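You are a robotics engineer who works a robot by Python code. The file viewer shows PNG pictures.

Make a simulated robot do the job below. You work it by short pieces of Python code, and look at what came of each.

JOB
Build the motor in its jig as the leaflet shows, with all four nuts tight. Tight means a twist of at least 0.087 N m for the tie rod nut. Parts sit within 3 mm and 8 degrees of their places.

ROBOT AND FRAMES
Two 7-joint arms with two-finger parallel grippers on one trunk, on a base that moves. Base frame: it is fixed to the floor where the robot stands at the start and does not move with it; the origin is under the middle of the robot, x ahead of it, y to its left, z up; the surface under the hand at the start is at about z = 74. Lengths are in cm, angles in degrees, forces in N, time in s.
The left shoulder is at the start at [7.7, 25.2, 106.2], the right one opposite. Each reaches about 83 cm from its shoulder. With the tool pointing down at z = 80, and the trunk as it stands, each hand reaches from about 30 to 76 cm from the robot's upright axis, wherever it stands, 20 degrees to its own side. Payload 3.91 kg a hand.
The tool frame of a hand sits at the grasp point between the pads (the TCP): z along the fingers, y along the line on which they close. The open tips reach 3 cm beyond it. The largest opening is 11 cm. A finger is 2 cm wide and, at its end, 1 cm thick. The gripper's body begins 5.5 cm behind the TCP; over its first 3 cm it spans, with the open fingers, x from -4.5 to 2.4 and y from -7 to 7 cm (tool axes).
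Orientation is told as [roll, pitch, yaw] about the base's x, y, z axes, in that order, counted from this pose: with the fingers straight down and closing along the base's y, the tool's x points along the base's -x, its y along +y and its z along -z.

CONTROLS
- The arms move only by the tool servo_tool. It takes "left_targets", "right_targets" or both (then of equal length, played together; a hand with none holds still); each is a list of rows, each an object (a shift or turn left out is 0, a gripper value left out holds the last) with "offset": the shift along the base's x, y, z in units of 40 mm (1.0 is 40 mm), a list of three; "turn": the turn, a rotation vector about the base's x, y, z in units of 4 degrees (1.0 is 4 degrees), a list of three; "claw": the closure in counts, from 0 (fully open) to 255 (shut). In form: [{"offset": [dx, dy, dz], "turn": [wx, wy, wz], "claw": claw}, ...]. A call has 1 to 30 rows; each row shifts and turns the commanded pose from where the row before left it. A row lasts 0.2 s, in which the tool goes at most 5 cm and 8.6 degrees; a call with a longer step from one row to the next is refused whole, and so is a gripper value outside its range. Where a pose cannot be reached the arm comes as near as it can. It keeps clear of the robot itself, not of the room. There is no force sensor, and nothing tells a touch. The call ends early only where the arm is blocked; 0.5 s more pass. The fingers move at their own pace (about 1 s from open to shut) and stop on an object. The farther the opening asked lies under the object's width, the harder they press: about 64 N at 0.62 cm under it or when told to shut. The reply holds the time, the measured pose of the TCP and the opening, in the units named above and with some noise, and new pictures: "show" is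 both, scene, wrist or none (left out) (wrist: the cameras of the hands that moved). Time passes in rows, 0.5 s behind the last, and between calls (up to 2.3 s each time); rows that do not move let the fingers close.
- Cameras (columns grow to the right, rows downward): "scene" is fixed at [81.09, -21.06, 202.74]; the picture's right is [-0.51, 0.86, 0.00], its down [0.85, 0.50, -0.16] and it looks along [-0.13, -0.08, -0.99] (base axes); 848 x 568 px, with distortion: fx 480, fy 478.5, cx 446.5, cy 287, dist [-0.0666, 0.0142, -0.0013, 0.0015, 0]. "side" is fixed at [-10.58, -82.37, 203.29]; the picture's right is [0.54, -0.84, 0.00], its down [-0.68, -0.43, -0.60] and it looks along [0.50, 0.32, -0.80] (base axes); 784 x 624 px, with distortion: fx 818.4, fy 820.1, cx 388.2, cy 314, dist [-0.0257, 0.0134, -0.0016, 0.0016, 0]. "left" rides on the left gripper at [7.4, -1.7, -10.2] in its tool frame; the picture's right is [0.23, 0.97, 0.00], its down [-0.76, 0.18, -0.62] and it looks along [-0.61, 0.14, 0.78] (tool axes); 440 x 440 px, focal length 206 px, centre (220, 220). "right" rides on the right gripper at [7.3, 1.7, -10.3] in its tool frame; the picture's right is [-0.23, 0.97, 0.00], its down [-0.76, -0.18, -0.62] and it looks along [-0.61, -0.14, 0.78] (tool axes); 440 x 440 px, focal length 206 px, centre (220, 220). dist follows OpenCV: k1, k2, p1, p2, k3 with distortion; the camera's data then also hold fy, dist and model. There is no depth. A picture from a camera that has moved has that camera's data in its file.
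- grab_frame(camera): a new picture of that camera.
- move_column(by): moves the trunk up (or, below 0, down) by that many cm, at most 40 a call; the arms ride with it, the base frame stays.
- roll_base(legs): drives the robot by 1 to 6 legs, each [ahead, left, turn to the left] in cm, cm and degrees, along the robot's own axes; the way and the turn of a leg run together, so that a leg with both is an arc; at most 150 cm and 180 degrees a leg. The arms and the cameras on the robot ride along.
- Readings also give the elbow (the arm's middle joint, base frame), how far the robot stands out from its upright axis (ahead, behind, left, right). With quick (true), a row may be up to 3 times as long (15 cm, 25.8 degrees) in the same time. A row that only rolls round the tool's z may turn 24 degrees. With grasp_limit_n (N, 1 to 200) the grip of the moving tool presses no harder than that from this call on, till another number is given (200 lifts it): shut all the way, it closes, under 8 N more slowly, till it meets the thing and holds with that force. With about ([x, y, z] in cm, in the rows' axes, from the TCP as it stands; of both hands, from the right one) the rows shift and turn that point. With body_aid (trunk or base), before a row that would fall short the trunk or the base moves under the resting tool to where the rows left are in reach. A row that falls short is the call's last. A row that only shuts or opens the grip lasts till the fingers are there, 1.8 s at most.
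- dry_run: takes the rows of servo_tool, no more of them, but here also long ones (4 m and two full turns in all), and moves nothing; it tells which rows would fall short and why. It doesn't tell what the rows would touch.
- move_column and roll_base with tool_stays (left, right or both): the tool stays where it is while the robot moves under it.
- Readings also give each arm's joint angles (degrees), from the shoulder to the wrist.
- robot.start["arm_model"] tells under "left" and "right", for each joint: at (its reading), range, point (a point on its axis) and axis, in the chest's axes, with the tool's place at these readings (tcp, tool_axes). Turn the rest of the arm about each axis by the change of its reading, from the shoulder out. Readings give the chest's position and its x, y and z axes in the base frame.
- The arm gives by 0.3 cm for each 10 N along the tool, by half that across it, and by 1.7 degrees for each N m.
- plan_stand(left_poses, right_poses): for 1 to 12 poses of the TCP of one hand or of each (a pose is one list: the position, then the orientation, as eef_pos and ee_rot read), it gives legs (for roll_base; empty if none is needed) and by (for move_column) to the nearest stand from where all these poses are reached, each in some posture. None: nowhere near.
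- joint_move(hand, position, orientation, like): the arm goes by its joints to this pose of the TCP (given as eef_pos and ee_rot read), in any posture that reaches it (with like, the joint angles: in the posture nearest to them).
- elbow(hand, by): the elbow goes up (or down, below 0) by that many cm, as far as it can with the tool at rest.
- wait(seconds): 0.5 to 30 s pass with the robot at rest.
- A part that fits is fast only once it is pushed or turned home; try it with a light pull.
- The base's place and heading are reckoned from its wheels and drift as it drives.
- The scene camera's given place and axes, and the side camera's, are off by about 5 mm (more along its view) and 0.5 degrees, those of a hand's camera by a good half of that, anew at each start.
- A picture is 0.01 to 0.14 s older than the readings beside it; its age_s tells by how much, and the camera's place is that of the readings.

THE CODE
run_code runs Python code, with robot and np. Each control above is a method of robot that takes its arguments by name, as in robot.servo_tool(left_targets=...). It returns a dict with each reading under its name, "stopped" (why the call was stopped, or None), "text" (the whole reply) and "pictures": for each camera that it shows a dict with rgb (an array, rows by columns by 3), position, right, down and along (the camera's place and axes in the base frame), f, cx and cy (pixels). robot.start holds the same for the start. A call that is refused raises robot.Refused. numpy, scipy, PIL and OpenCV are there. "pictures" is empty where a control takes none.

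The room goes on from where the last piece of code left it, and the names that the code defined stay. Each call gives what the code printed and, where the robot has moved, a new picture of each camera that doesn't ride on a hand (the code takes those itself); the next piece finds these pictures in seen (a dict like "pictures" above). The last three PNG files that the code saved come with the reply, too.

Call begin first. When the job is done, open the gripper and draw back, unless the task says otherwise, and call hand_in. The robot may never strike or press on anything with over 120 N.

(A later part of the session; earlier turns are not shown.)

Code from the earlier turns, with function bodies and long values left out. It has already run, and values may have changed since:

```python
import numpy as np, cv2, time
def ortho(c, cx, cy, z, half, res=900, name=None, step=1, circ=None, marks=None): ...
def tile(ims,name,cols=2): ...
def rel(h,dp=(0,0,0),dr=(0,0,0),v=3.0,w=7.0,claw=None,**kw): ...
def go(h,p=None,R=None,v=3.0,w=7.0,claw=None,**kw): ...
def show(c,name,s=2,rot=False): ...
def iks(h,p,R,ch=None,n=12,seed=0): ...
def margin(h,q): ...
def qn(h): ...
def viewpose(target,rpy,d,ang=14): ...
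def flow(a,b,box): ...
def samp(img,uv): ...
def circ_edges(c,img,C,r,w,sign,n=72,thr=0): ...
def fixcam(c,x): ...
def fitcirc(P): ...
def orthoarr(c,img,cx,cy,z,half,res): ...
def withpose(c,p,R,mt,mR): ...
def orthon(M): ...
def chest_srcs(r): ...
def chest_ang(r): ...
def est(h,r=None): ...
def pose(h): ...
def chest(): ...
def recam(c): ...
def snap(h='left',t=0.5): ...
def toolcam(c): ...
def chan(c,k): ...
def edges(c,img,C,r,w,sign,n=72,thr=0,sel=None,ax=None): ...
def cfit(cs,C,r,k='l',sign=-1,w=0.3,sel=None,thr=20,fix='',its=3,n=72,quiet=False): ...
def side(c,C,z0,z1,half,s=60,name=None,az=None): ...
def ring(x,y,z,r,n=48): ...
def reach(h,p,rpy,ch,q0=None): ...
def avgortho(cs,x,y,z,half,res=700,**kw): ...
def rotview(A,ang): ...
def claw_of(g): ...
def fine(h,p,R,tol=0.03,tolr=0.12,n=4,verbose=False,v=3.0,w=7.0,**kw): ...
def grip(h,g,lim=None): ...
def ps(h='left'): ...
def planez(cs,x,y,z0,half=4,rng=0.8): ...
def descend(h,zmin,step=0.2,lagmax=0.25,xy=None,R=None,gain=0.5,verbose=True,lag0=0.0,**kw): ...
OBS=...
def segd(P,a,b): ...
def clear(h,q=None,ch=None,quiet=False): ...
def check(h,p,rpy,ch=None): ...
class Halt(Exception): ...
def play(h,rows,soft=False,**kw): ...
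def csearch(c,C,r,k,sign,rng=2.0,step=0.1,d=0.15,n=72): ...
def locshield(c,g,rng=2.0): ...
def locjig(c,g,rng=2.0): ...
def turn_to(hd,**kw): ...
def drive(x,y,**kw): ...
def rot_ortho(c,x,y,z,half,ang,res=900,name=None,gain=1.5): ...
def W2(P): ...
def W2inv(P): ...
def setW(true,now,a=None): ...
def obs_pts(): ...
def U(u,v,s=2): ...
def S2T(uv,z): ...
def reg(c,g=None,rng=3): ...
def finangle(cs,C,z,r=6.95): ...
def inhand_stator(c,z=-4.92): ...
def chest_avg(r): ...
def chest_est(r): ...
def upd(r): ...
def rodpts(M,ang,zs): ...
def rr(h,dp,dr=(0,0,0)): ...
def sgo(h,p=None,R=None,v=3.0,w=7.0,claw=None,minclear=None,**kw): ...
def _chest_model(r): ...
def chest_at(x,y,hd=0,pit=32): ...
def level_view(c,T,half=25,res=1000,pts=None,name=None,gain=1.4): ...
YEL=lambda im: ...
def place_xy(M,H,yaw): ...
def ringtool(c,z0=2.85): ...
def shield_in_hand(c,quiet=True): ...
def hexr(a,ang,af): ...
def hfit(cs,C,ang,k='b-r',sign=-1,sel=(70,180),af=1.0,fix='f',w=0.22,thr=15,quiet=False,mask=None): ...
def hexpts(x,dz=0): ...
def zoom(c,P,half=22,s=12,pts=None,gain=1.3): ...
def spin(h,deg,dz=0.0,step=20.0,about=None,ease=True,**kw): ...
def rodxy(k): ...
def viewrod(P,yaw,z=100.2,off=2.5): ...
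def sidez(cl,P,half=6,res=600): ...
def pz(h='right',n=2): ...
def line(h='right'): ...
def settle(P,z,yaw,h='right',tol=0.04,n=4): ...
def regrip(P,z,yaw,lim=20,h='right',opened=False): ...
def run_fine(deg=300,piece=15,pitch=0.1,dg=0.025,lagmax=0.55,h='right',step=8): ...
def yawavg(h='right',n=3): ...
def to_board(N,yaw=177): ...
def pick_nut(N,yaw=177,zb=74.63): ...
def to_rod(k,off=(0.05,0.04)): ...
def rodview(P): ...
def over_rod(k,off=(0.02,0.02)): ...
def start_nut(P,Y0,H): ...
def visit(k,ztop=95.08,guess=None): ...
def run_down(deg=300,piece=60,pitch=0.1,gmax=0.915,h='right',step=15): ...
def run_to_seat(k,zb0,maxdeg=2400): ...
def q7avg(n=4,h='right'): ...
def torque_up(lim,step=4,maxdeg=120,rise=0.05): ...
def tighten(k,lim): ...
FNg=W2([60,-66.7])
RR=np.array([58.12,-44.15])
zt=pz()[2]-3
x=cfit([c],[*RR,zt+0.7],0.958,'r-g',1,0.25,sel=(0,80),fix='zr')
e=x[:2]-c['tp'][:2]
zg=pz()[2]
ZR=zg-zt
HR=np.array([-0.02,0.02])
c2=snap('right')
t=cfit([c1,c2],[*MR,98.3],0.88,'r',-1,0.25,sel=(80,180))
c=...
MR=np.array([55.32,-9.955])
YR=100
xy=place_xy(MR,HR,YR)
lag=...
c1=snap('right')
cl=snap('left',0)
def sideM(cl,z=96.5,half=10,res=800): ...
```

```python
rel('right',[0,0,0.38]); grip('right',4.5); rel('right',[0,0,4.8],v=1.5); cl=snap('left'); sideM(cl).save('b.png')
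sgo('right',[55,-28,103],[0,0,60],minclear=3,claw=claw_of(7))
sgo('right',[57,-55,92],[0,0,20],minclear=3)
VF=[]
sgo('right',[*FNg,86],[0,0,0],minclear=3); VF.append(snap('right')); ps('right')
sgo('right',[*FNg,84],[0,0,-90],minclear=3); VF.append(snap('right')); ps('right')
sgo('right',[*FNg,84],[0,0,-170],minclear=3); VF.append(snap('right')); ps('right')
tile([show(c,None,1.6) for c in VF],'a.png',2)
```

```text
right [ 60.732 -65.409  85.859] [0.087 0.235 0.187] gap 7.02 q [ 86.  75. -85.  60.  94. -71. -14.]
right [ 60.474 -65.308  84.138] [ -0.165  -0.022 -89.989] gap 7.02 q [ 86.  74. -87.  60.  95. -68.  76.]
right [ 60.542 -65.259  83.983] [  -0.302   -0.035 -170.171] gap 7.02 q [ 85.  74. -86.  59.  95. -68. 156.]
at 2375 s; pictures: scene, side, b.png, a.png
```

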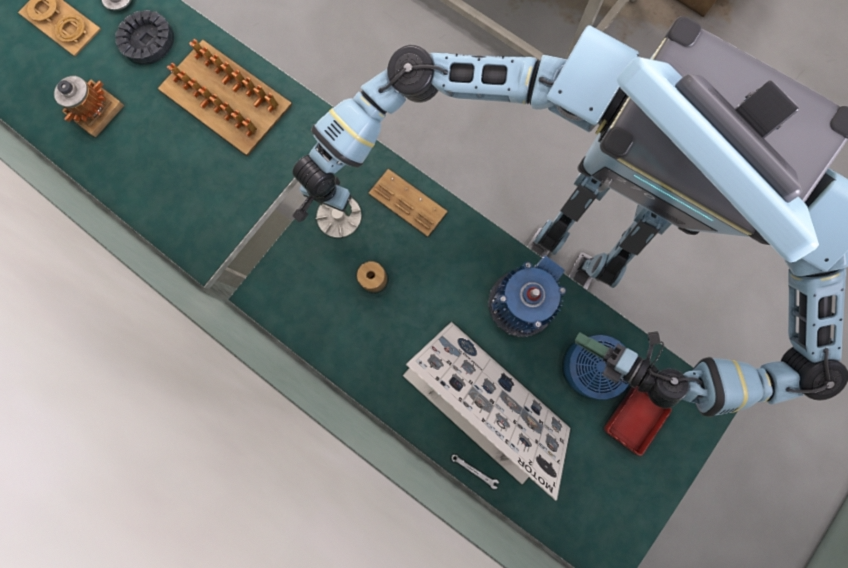

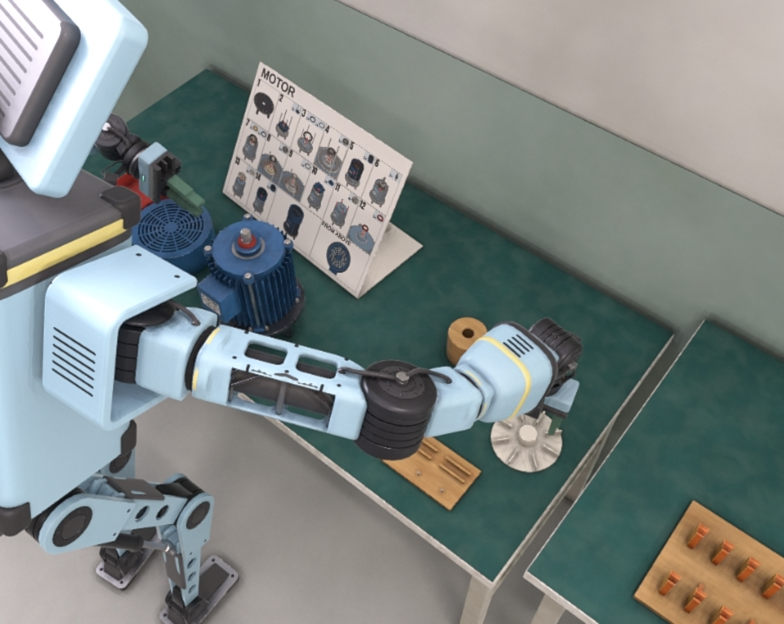

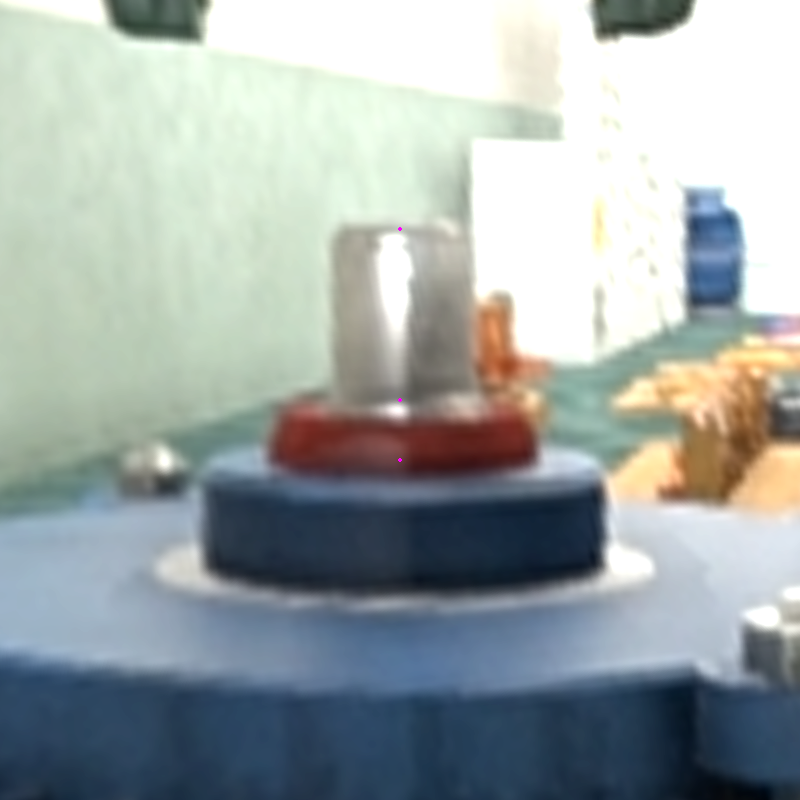

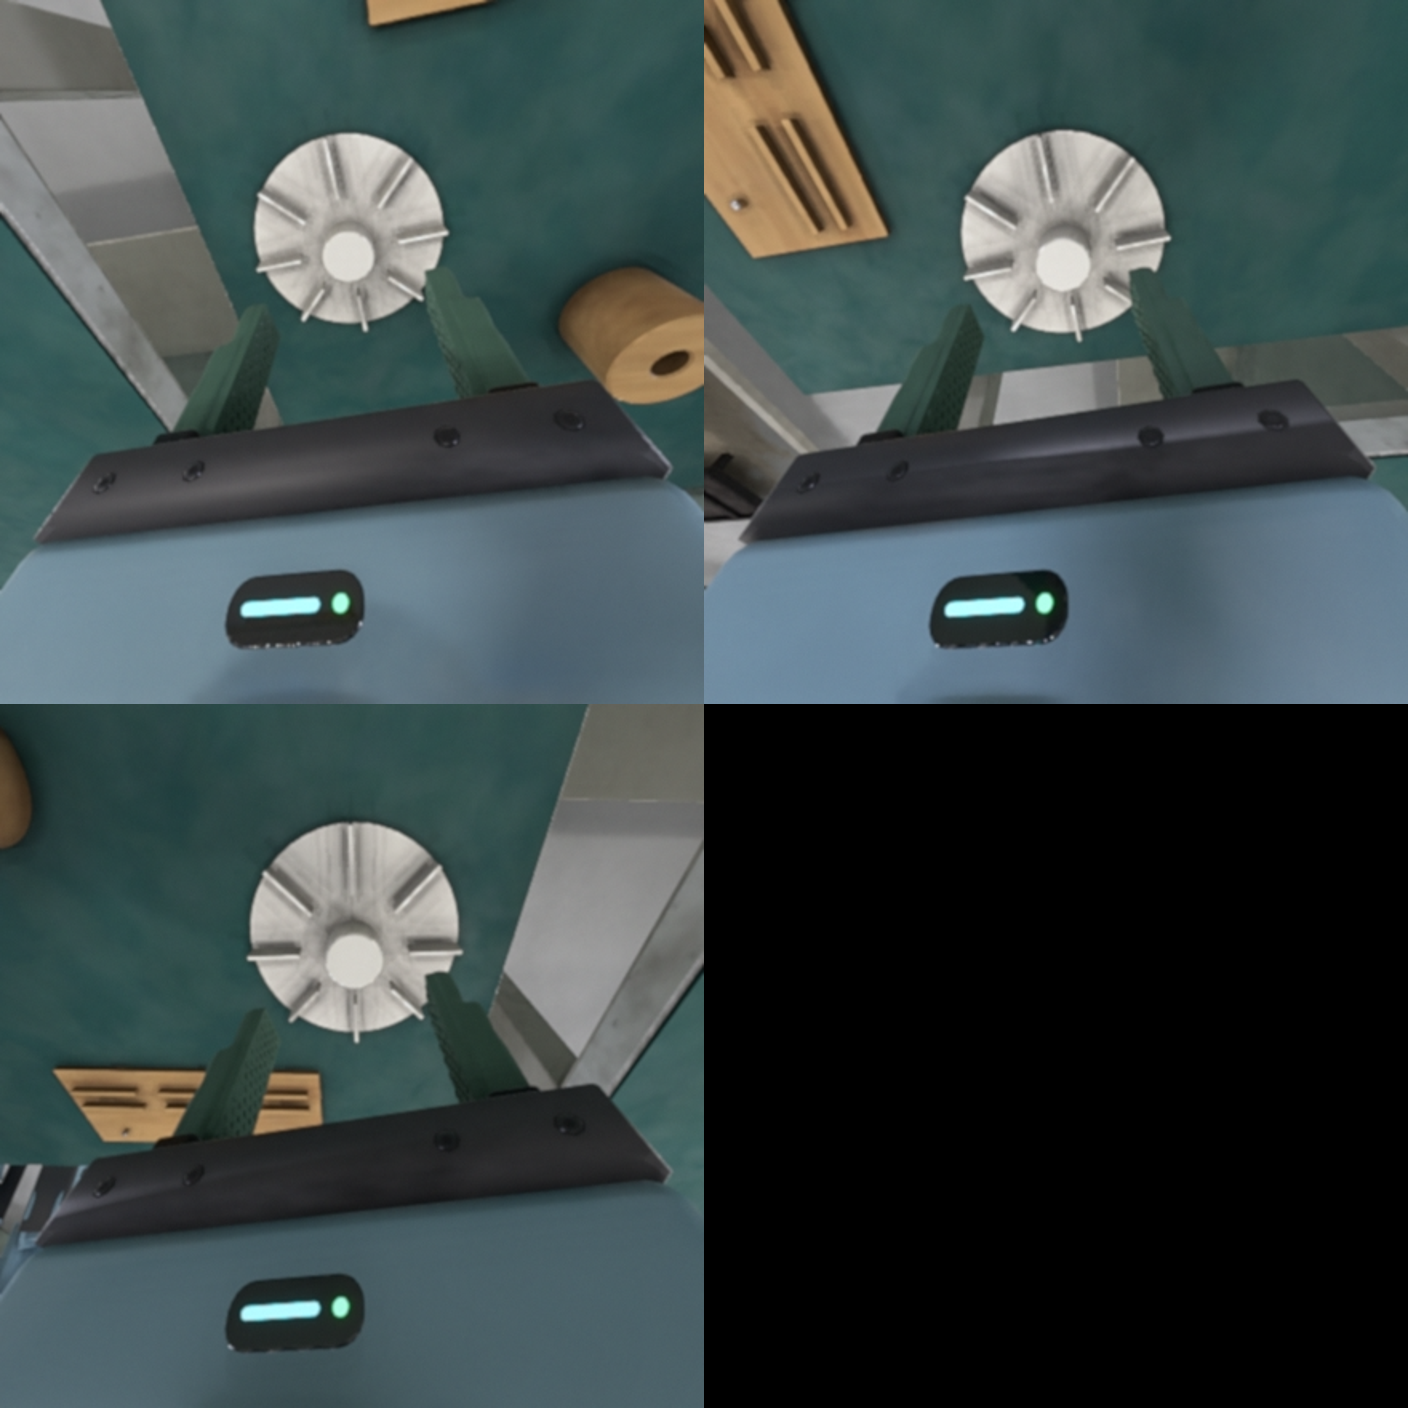

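```python
C=csearch(VF[1],[*FNg,74.3],6.0,'r',-1,2.0,d=0.2); print(C)
d=cfit(VF,C,6.0,'r',-1,0.4,sel=(0,180))
hb=cfit(VF,[d[0],d[1],76.6],1.5,'l',-1,0.3,thr=8); hb=cfit(VF,hb[:3],hb[3],'l',-1,0.2,thr=8)
spin('right',170); sgo('right',[d[0],d[1],81.5],[0,0,0]); VF.append(snap('right'))
tile([ortho(c,d[0],d[1],z,7,700,circ=[(hb[0],hb[1],hb[3]),(hb[0],hb[1],2.8)]) for z in (76.0,) for c in (VF[3],VF[2])]+[ortho(c,hb[0],hb[1],hb[2],3.5,700,circ=[(hb[0],hb[1],hb[3])]) for c in (VF[3],VF[2])],'a.png',2)
```

```text
[ 61.051 -65.446  74.3  ]
circle [61.009, -65.501, 74.35, 6.2] n 206 med 0.027 inl 0.75
circle [60.975, -65.506, 76.638, 1.57] n 216 med 0.030 inl 0.71
circle [60.975, -65.506, 76.638, 1.57] n 216 med 0.030 inl 0.71
at 2379 s; pictures: scene, side, a.png
```

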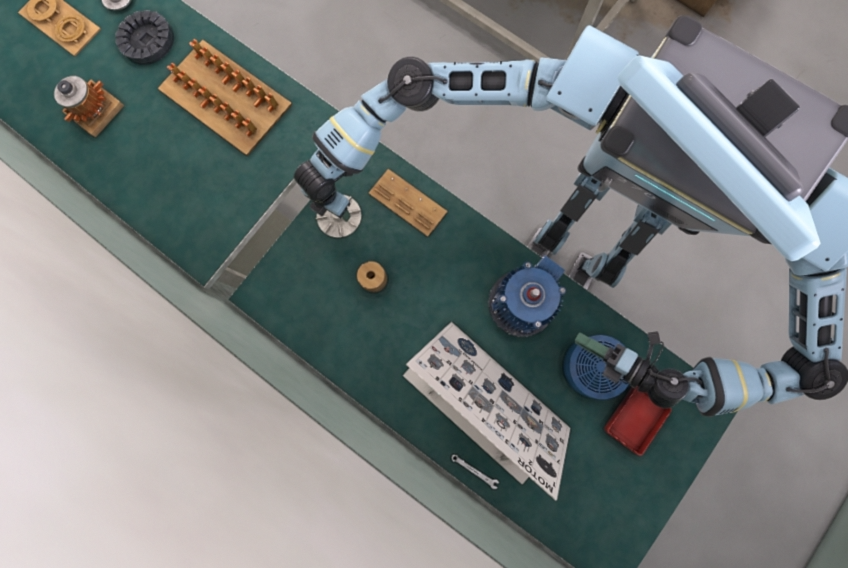

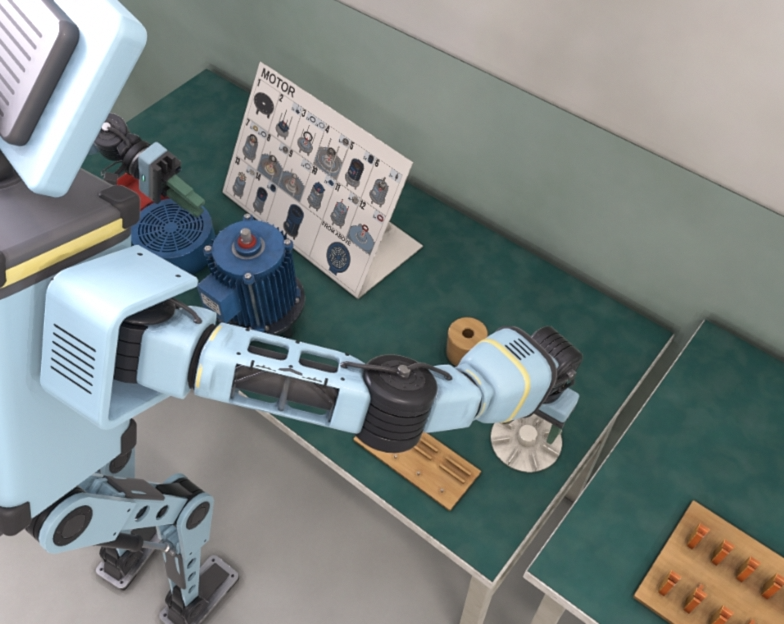

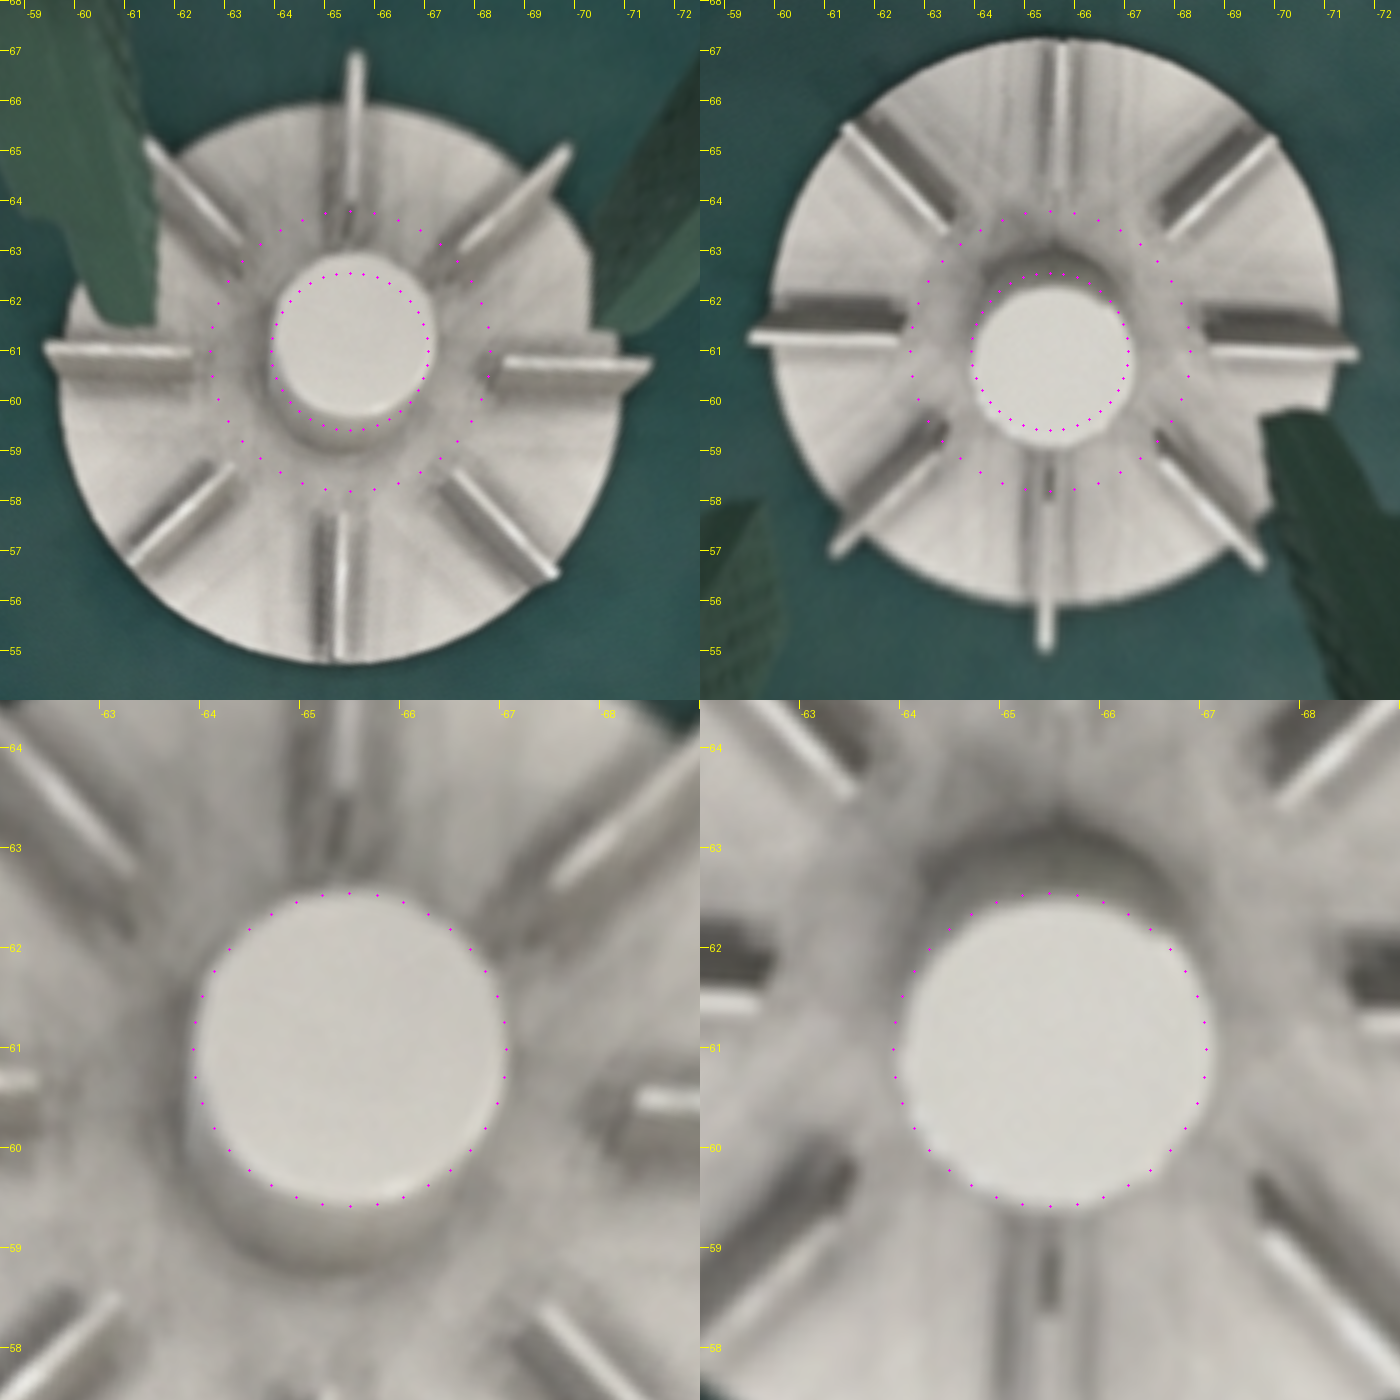

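```python
FN=np.array([60.99,-65.52]); YF=-2
go('right',[*FN,80.2],[0,0,YF],v=1,claw=claw_of(3.75)); settle(FN,80.0,YF,n=2,tol=0.05); c=snap('right')
x=cfit([c],[*FN,76.64],1.57,'l',-1,0.2,thr=8,fix='zr'); FN=(FN+x[:2])/2
z,lag=descend('right',77.9,0.25,0.2,xy=FN,R=[0,0,YF]); c0=snap('right'); ps('right')
assert lag<0.2
print(grip('right',0,50)); zg=pz()[2]; ZF=zg-74.0; print('fan bottom in tool',ZF)
rel('right',[0,0,3],v=0.8); c1=snap('right'); ps('right')
for c in (c0,c1):
    cfit([toolcam(c)],[0,0,zg-76.64],1.57,'l',-1,0.2,thr=8,fix='zr'); cfit([toolcam(c)],[0,0,zg-74.35],6.2,'r',-1,0.3,fix='zr')
HF=cfit([toolcam(c1)],[0,0,zg-74.35],6.2,'r',-1,0.3,fix='r')
tile([show(c,None) for c in (c0,c1)],'a.png')
```

```text
circle [61.027, -65.564, 76.64, 1.57] n 66 med 0.033 inl 0.73
79.68(-0.06|60.96,-65.55) 79.40(-0.09|61.11,-65.46) 79.10(-0.14|60.93,-65.47) 78.80(-0.19|61.01,-65.55) 78.61(-0.13|60.96,-65.61) 78.40(-0.09|61.00,-65.58) 78.19(-0.05|61.09,-65.50) 77.89(-0.10|61.03,-65.57) 77.88(-0.02|61.03,-65.57)
right [ 61.028 -65.567  77.882] [ 0.174  0.162 -2.206] gap 3.73 q [ 78.  66. -86.  46.  99. -62. -18.]
3.03
fan bottom in tool 3.876549196061248
right [ 60.925 -65.565  80.797] [ 0.2    0.101 -2.24 ] gap 3.03 q [ 80.  69. -85.  52.  97. -65. -15.]
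circle [0.041, 0.073, 1.237, 1.57] n 71 med 0.027 inl 0.70
circle [-0.011, 0.064, 3.527, 6.2] n 58 med 0.011 inl 0.93
circle [0.048, 0.002, 1.237, 1.57] n 65 med 0.040 inl 0.60
circle [-0.006, -0.012, 3.527, 6.2] n 60 med 0.015 inl 0.90
circle [-0.011, -0.012, 3.542, 6.2] n 60 med 0.013 inl 0.90
at 2394 s; pictures: scene, side, a.png
```

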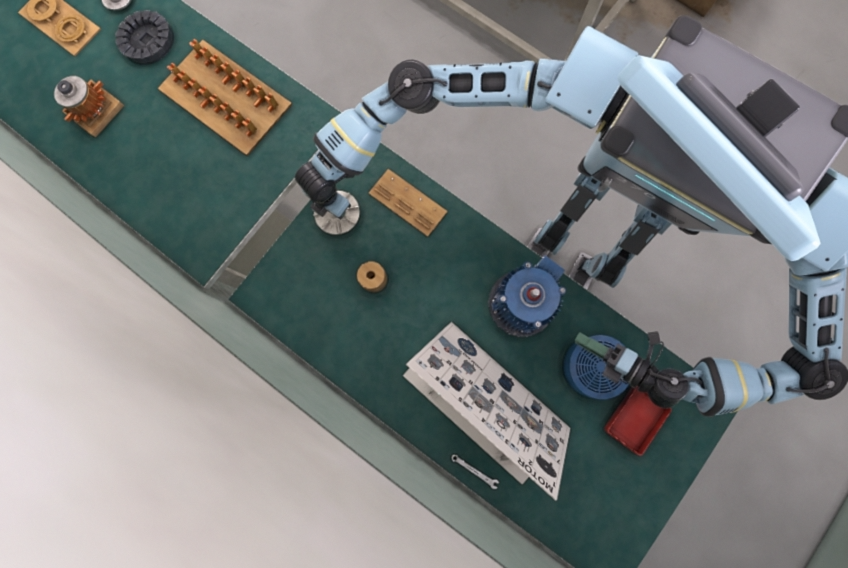

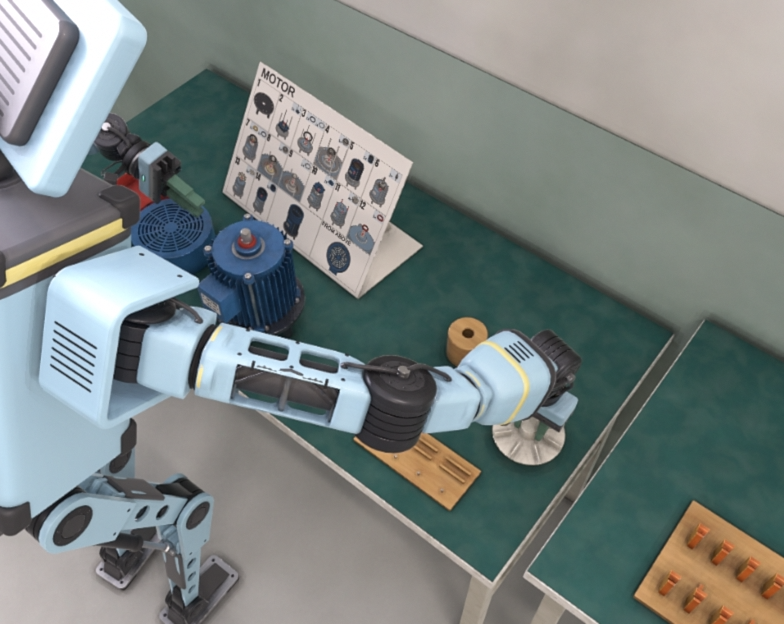

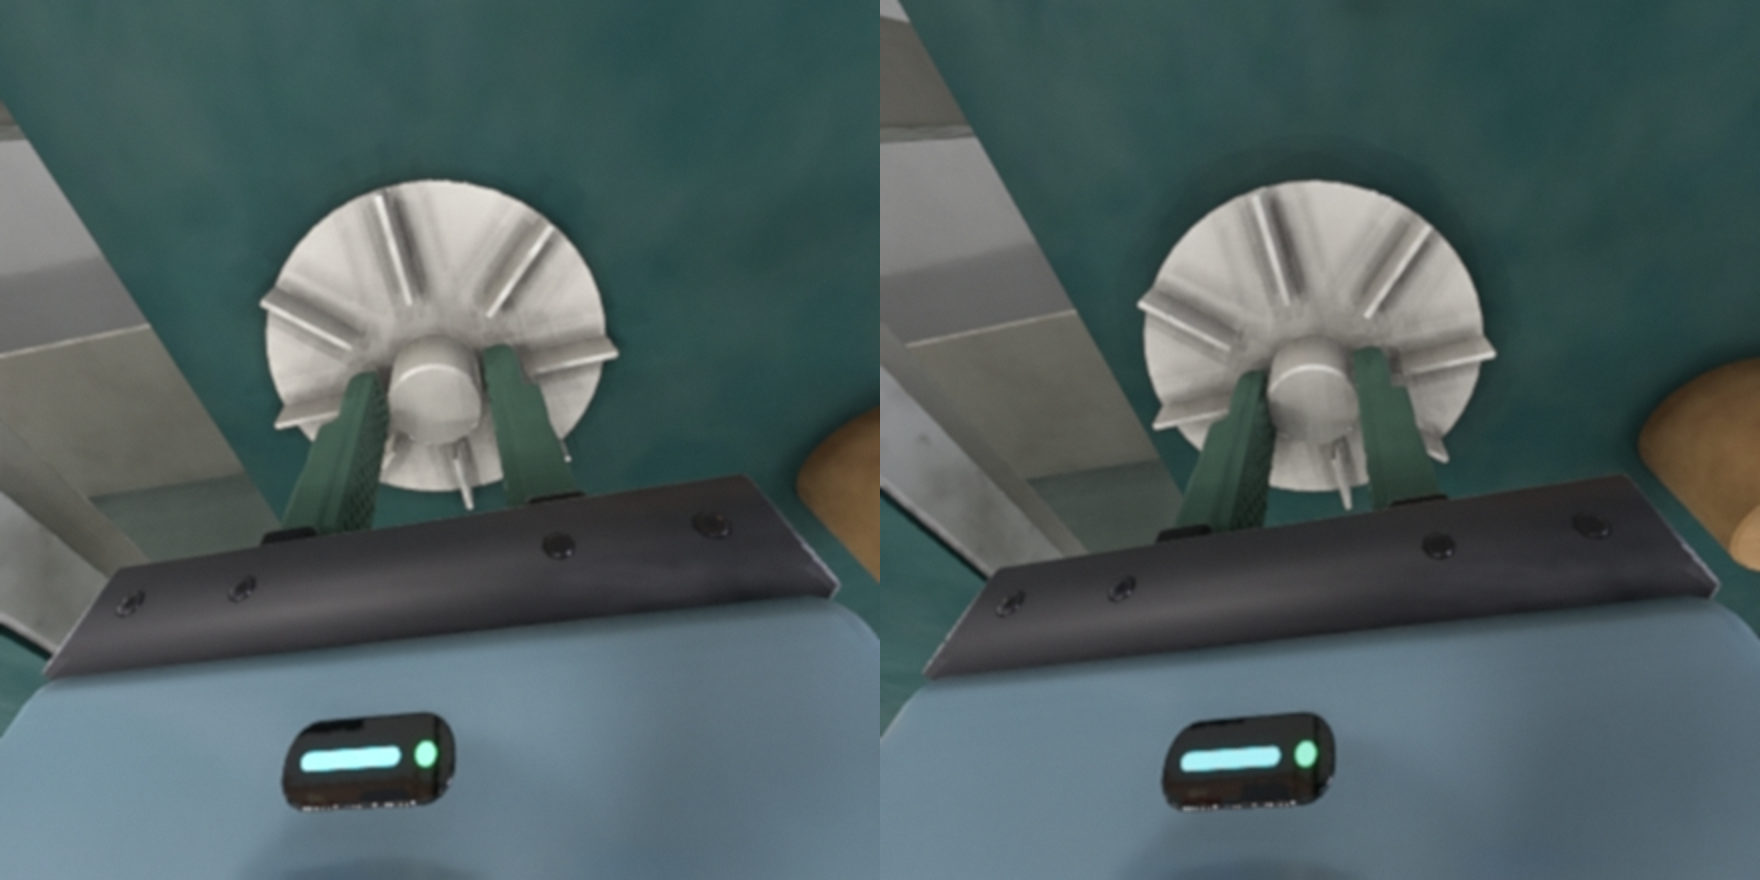

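```python
HF=np.array([-0.005,-0.01])
sgo('right',[60,-64,92],[0,0,YF],v=2.5,minclear=3)
sgo('right',[56,-32,106],[0,0,60],minclear=3)
sgo('right',[*MR,112],[0,0,100],minclear=3); ps('right')
cl=snap('left'); I,v=level_view(cl,[*MR,104],half=22,res=1100,name='a.png',gain=1.1)
c1=snap('right',0); cfit([toolcam(c1)],[0,0,3.53],6.2,'r',-1,0.3,fix='r')
```

```text
right [ 55.458  -9.884 111.896] [  0.205  -0.194 100.168] gap 3.03 q [ 118.   33.  -78.  117.  104. -101.  -13.]
circle [-0.015, -0.021, 3.574, 6.2] n 55 med 0.013 inl 0.84
at 2401 s; pictures: scene, side, a.png
```

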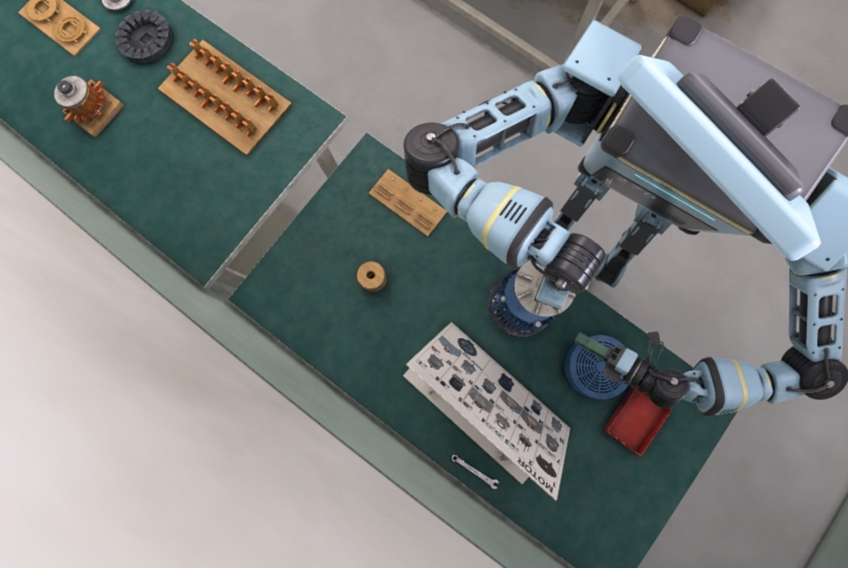

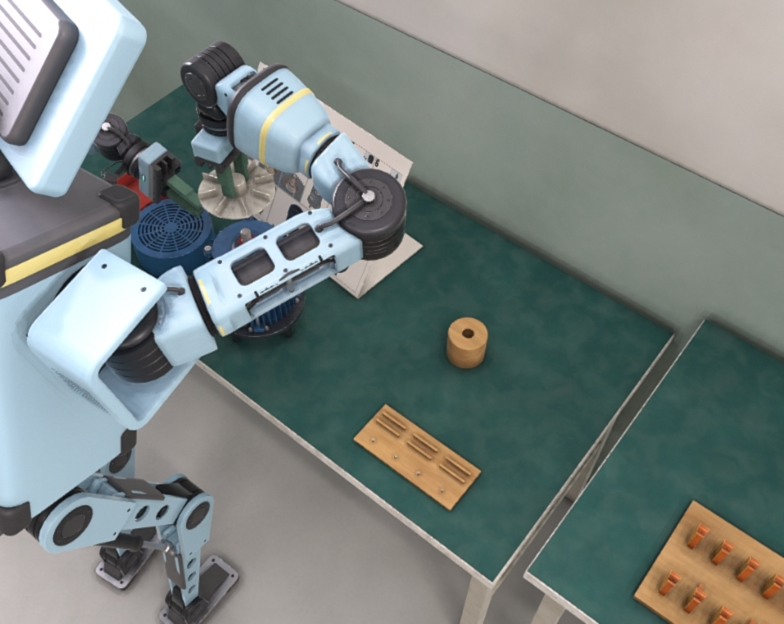

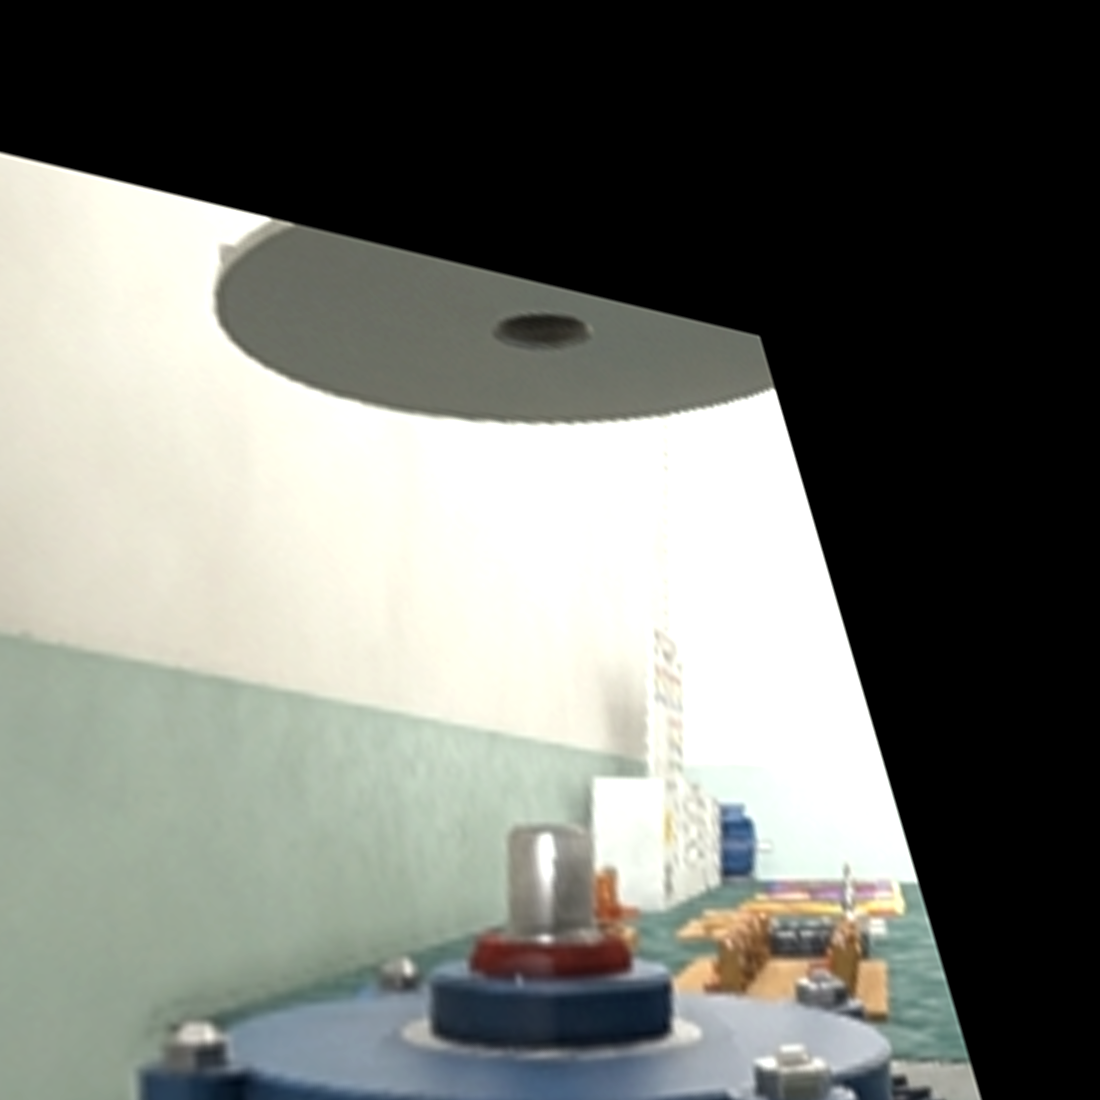

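```python
xy=place_xy(MR,HF,100)
go('right',[*xy,103.2],[0,0,100],v=2); settle(xy,102.9,100,n=3,tol=0.04)
z,lag=descend('right',101.8,0.1,0.25,xy=xy,R=[0,0,100])
if lag<0.25: z,lag=descend('right',99.6,0.15,0.45,xy=xy,R=[0,0,100],lag0=0.0)
ps('right'); cl=snap('left'); c1=snap('right',0); cfit([toolcam(c1)],[0,0,3.53],6.2,'r',-1,0.3,fix='r')
sideM(cl,97,20,1100).save('a.png')
```

```text
102.83(-0.02|55.26,-10.01) 102.66(-0.09|55.30,-9.95) 102.55(-0.11|55.32,-9.95) 102.43(-0.12|55.32,-9.96) 102.38(-0.07|55.35,-9.93) 102.38(0.02|55.25,-10.03) 102.26(0.01|55.40,-9.99) 102.09(-0.06|55.26,-9.89) 101.98(-0.07|55.34,-9.91) 101.98(0.03|55.33,-9.94) 101.97(0.12|55.35,-9.92) 101.85(0.05|55.32,-10.04)
101.69(-0.02|55.31,-10.04) 101.57(0.01|55.27,-9.95) 101.29(-0.12|55.32,-9.93) 101.17(-0.08|55.34,-9.92) 101.01(-0.10|55.27,-9.95) 100.89(-0.07|55.31,-9.98) 100.71(-0.09|55.25,-9.99) 100.54(-0.11|55.22,-10.04) 100.43(-0.08|55.36,-10.01) 100.31(-0.04|55.37,-9.98) 100.42(0.21|55.31,-9.93) 100.34(0.29|55.27,-9.93) 100.39(0.48|55.35,-9.88)
right [ 55.352  -9.884 100.386] [  0.133  -0.012 100.134] gap 3.03 q [108.  35. -87. 121.  89. -92. -13.]
circle [0.003, -0.01, 3.566, 6.2] n 63 med 0.015 inl 0.84
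at 2421 s; pictures: scene, side, a.png
```

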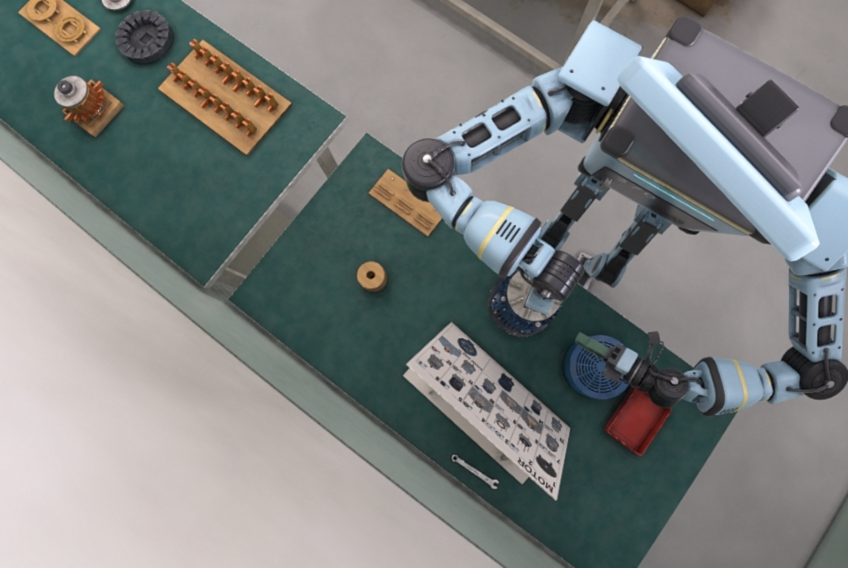

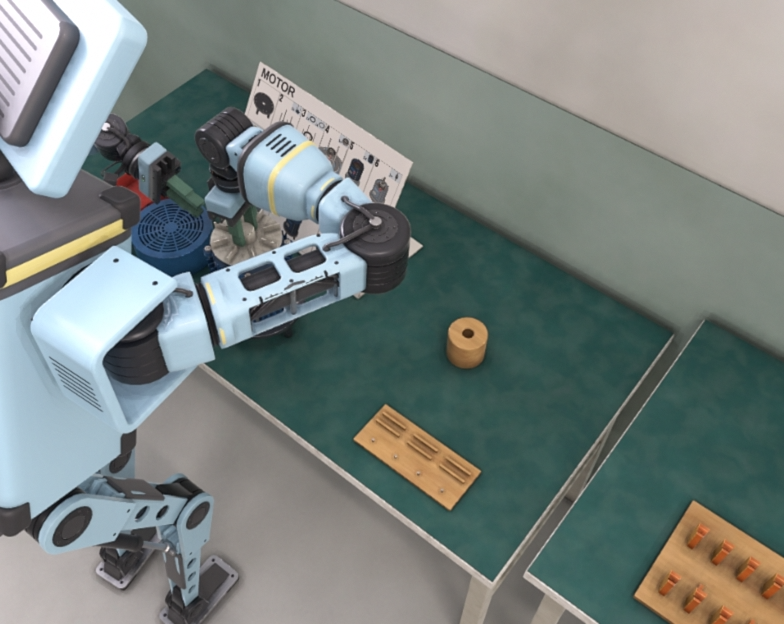

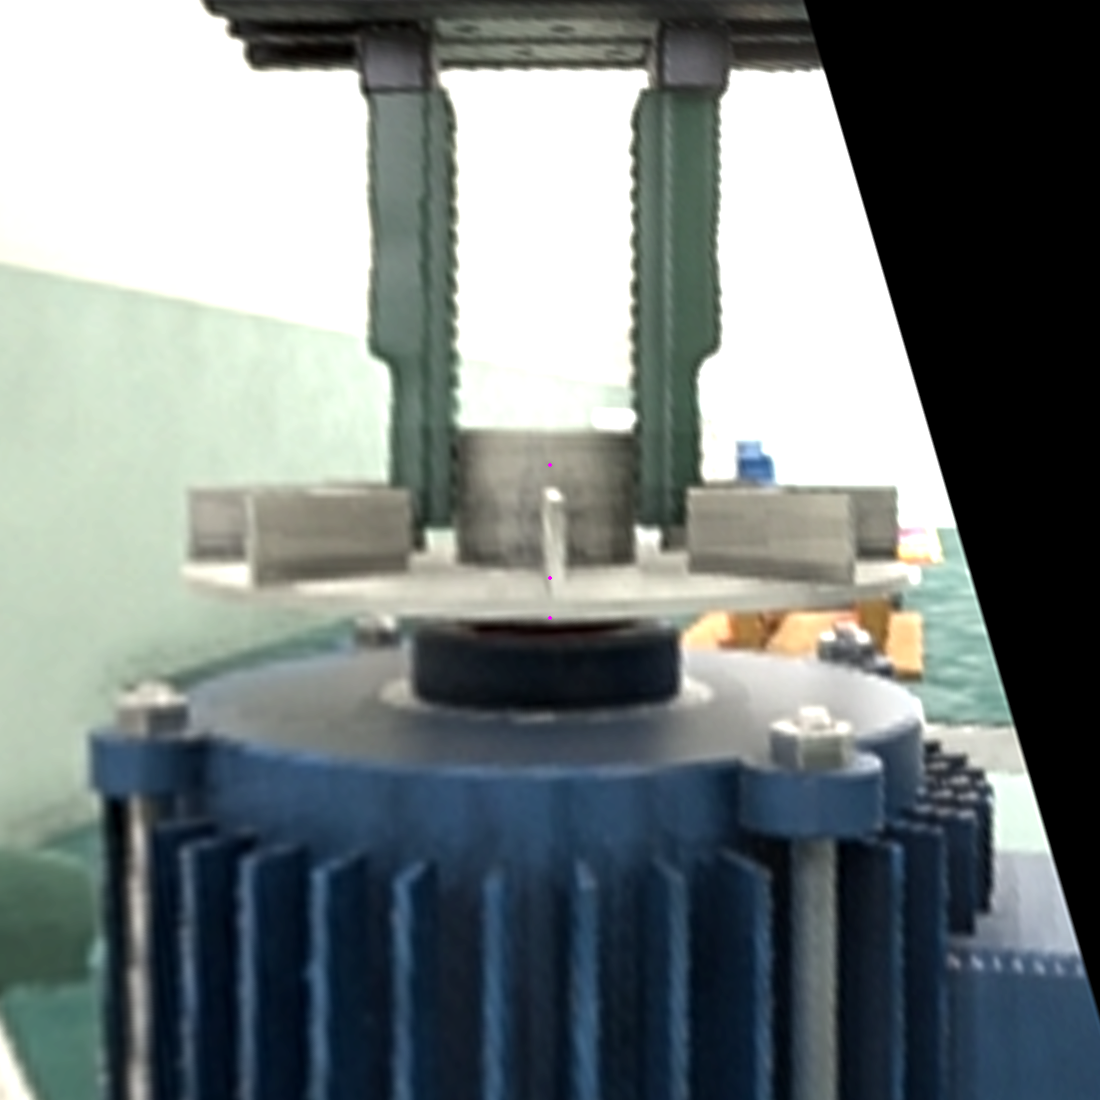

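```python
z0=pz()[2]; rel('right',[0,0,-0.25]); z1=pz(n=1)[2]; rel('right',[0,0,-0.2]); z2=pz(n=1)[2]; print(z0,z1,z2)
rel('right',[0,0,0.9]); print(pz()); print(grip('right',3.7)); rel('right',[0,0,5],v=1.2); ps('right')
cl=snap('left'); c1=snap('right',0)
cfit([c1],[*MR,96.85],6.2,'r',-1,0.3,fix='r')
sideM(cl,97,20,1000).save('a.png'); show(c1,'b.png')
```

```text
100.41436126816718 100.39915031584309 100.4118596125551
[ 55.333  -9.903 100.357]
3.75
right [ 55.317  -9.992 105.238] [  0.223   0.094 100.227] gap 3.75 q [113.  35. -83. 120.  96. -96. -13.]
circle [55.267, -9.983, 96.817, 6.2] n 63 med 0.011 inl 0.90
at 2429 s; pictures: scene, side, a.png, b.png
```

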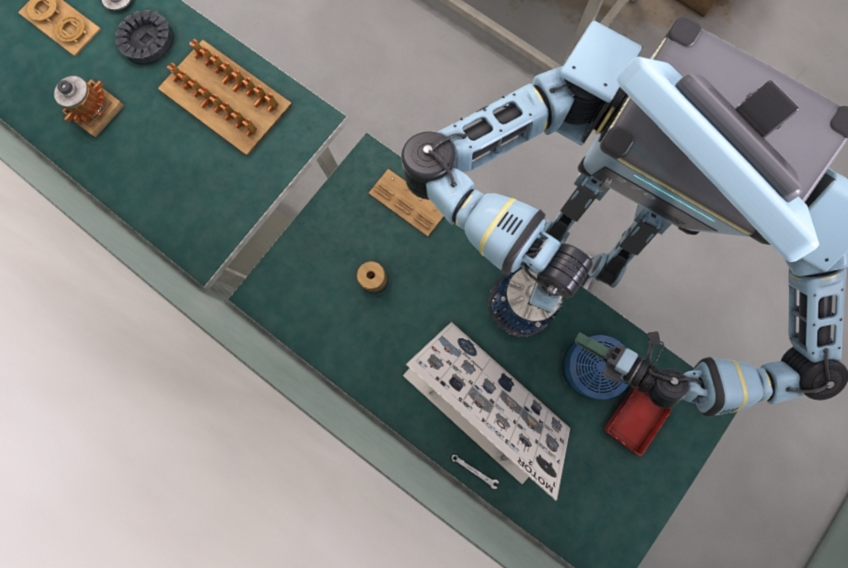

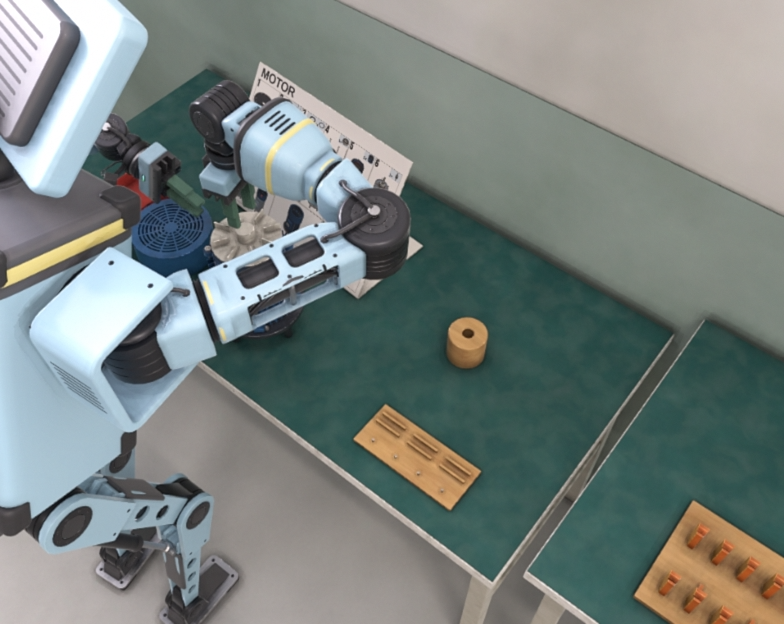

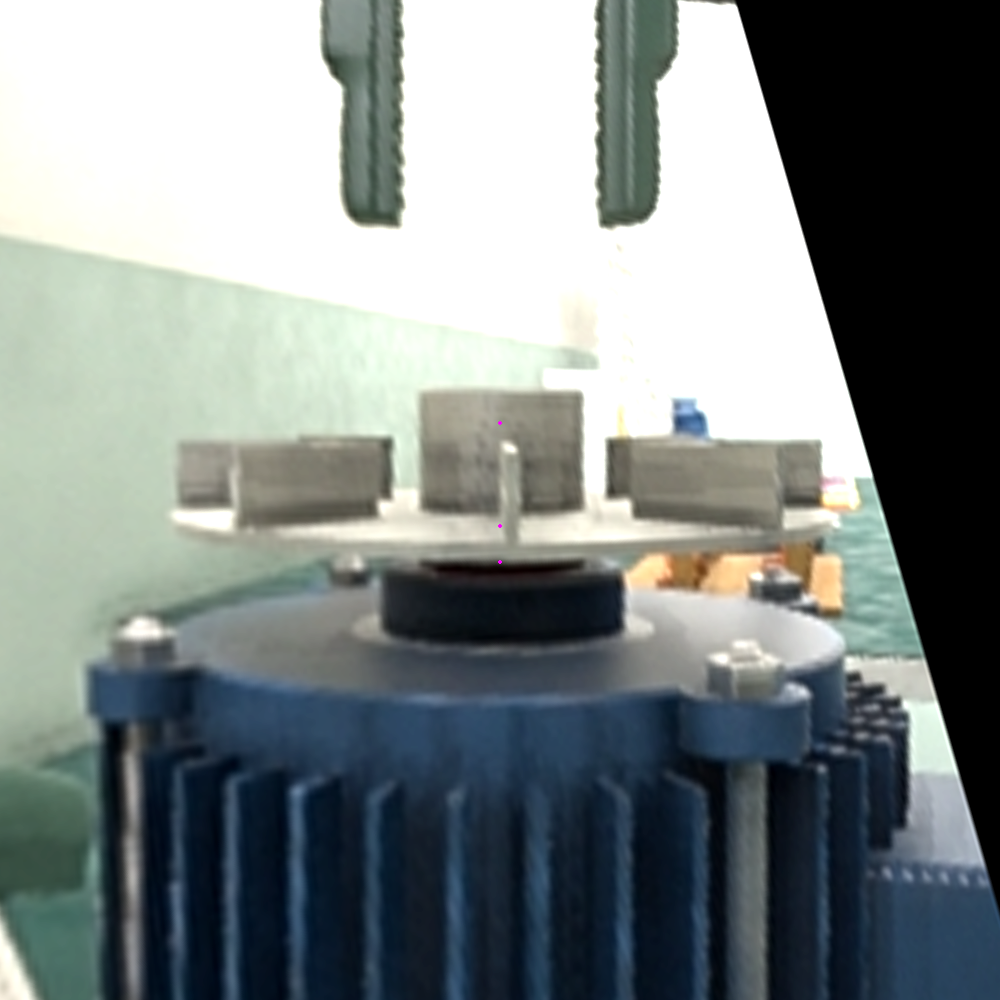

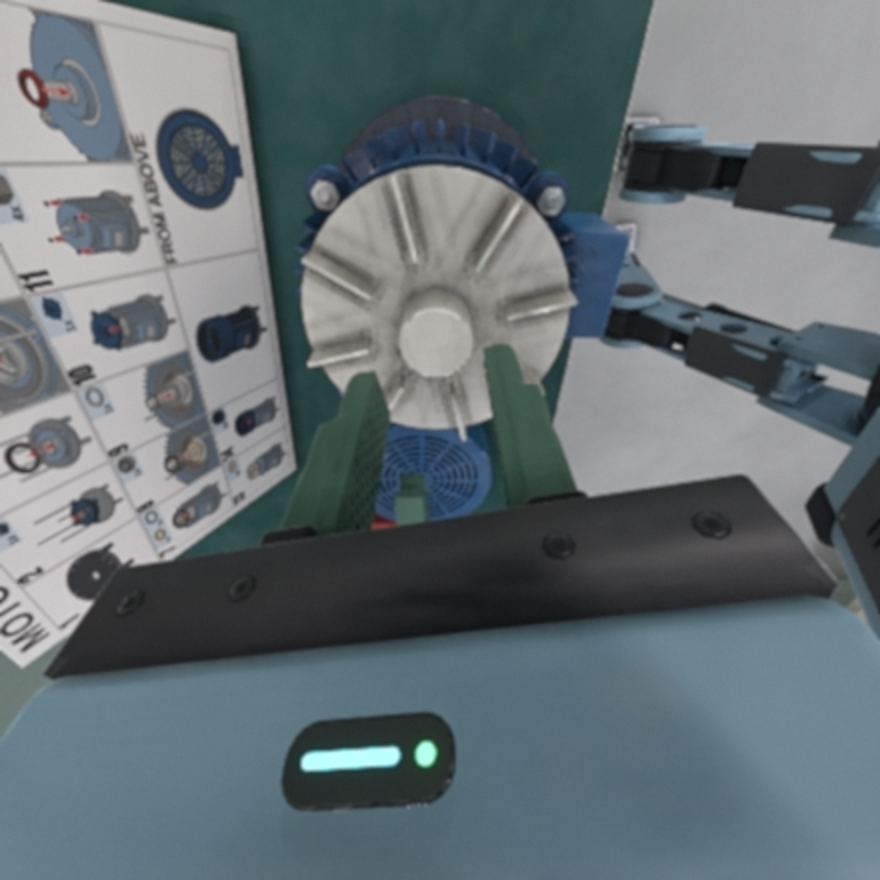

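```python
sgo('right',[56,-30,108],[0,0,60],minclear=3)
OBS['motor']=(56.66,-11.28,8.0,99.2)
CV=W2([60.5,15]); print(CV)
sgo('left',[57,12,101],[-40,0,0],minclear=2.5)
sgo('left',[58,15,96],[0,0,0],minclear=3,claw=claw_of(11),grasp_limit_n=60)
VC=[]
sgo('left',[CV[0]+1,CV[1],90],[0,0,0],minclear=3); VC.append(snap('left')); ps('left')
sgo('left',[CV[0],CV[1]+2,90],[0,0,90],minclear=3); VC.append(snap('left'))
sgo('left',[CV[0]-2,CV[1],90],[0,0,180],minclear=3); VC.append(snap('left'))
tile([show(c,None,1.8) for c in VC],'a.png',2)
C=csearch(VC[0],[*CV,80.7],8.2,'b-g',-1,2.5,d=0.25); print(C)
t=cfit(VC,C,8.2,'b-g',-1,0.5,sel=(90,180),thr=8)
ortho(VC[0],t[0],t[1],t[2],10,1000,'b.png',circ=[(t[0],t[1],t[3])])
```

```text
[58.129 16.419]
left [59.117 16.337 89.865] [-0.048  0.056  0.137] gap 10.98 q [ 107.   37. -104.  111.  -98.   76. -106.]
[58.429 16.019 80.7  ]
circle [58.604, 15.904, 80.349, 8.315] n 107 med 0.019 inl 0.88
at 2444 s; pictures: scene, side, a.png, b.png
```

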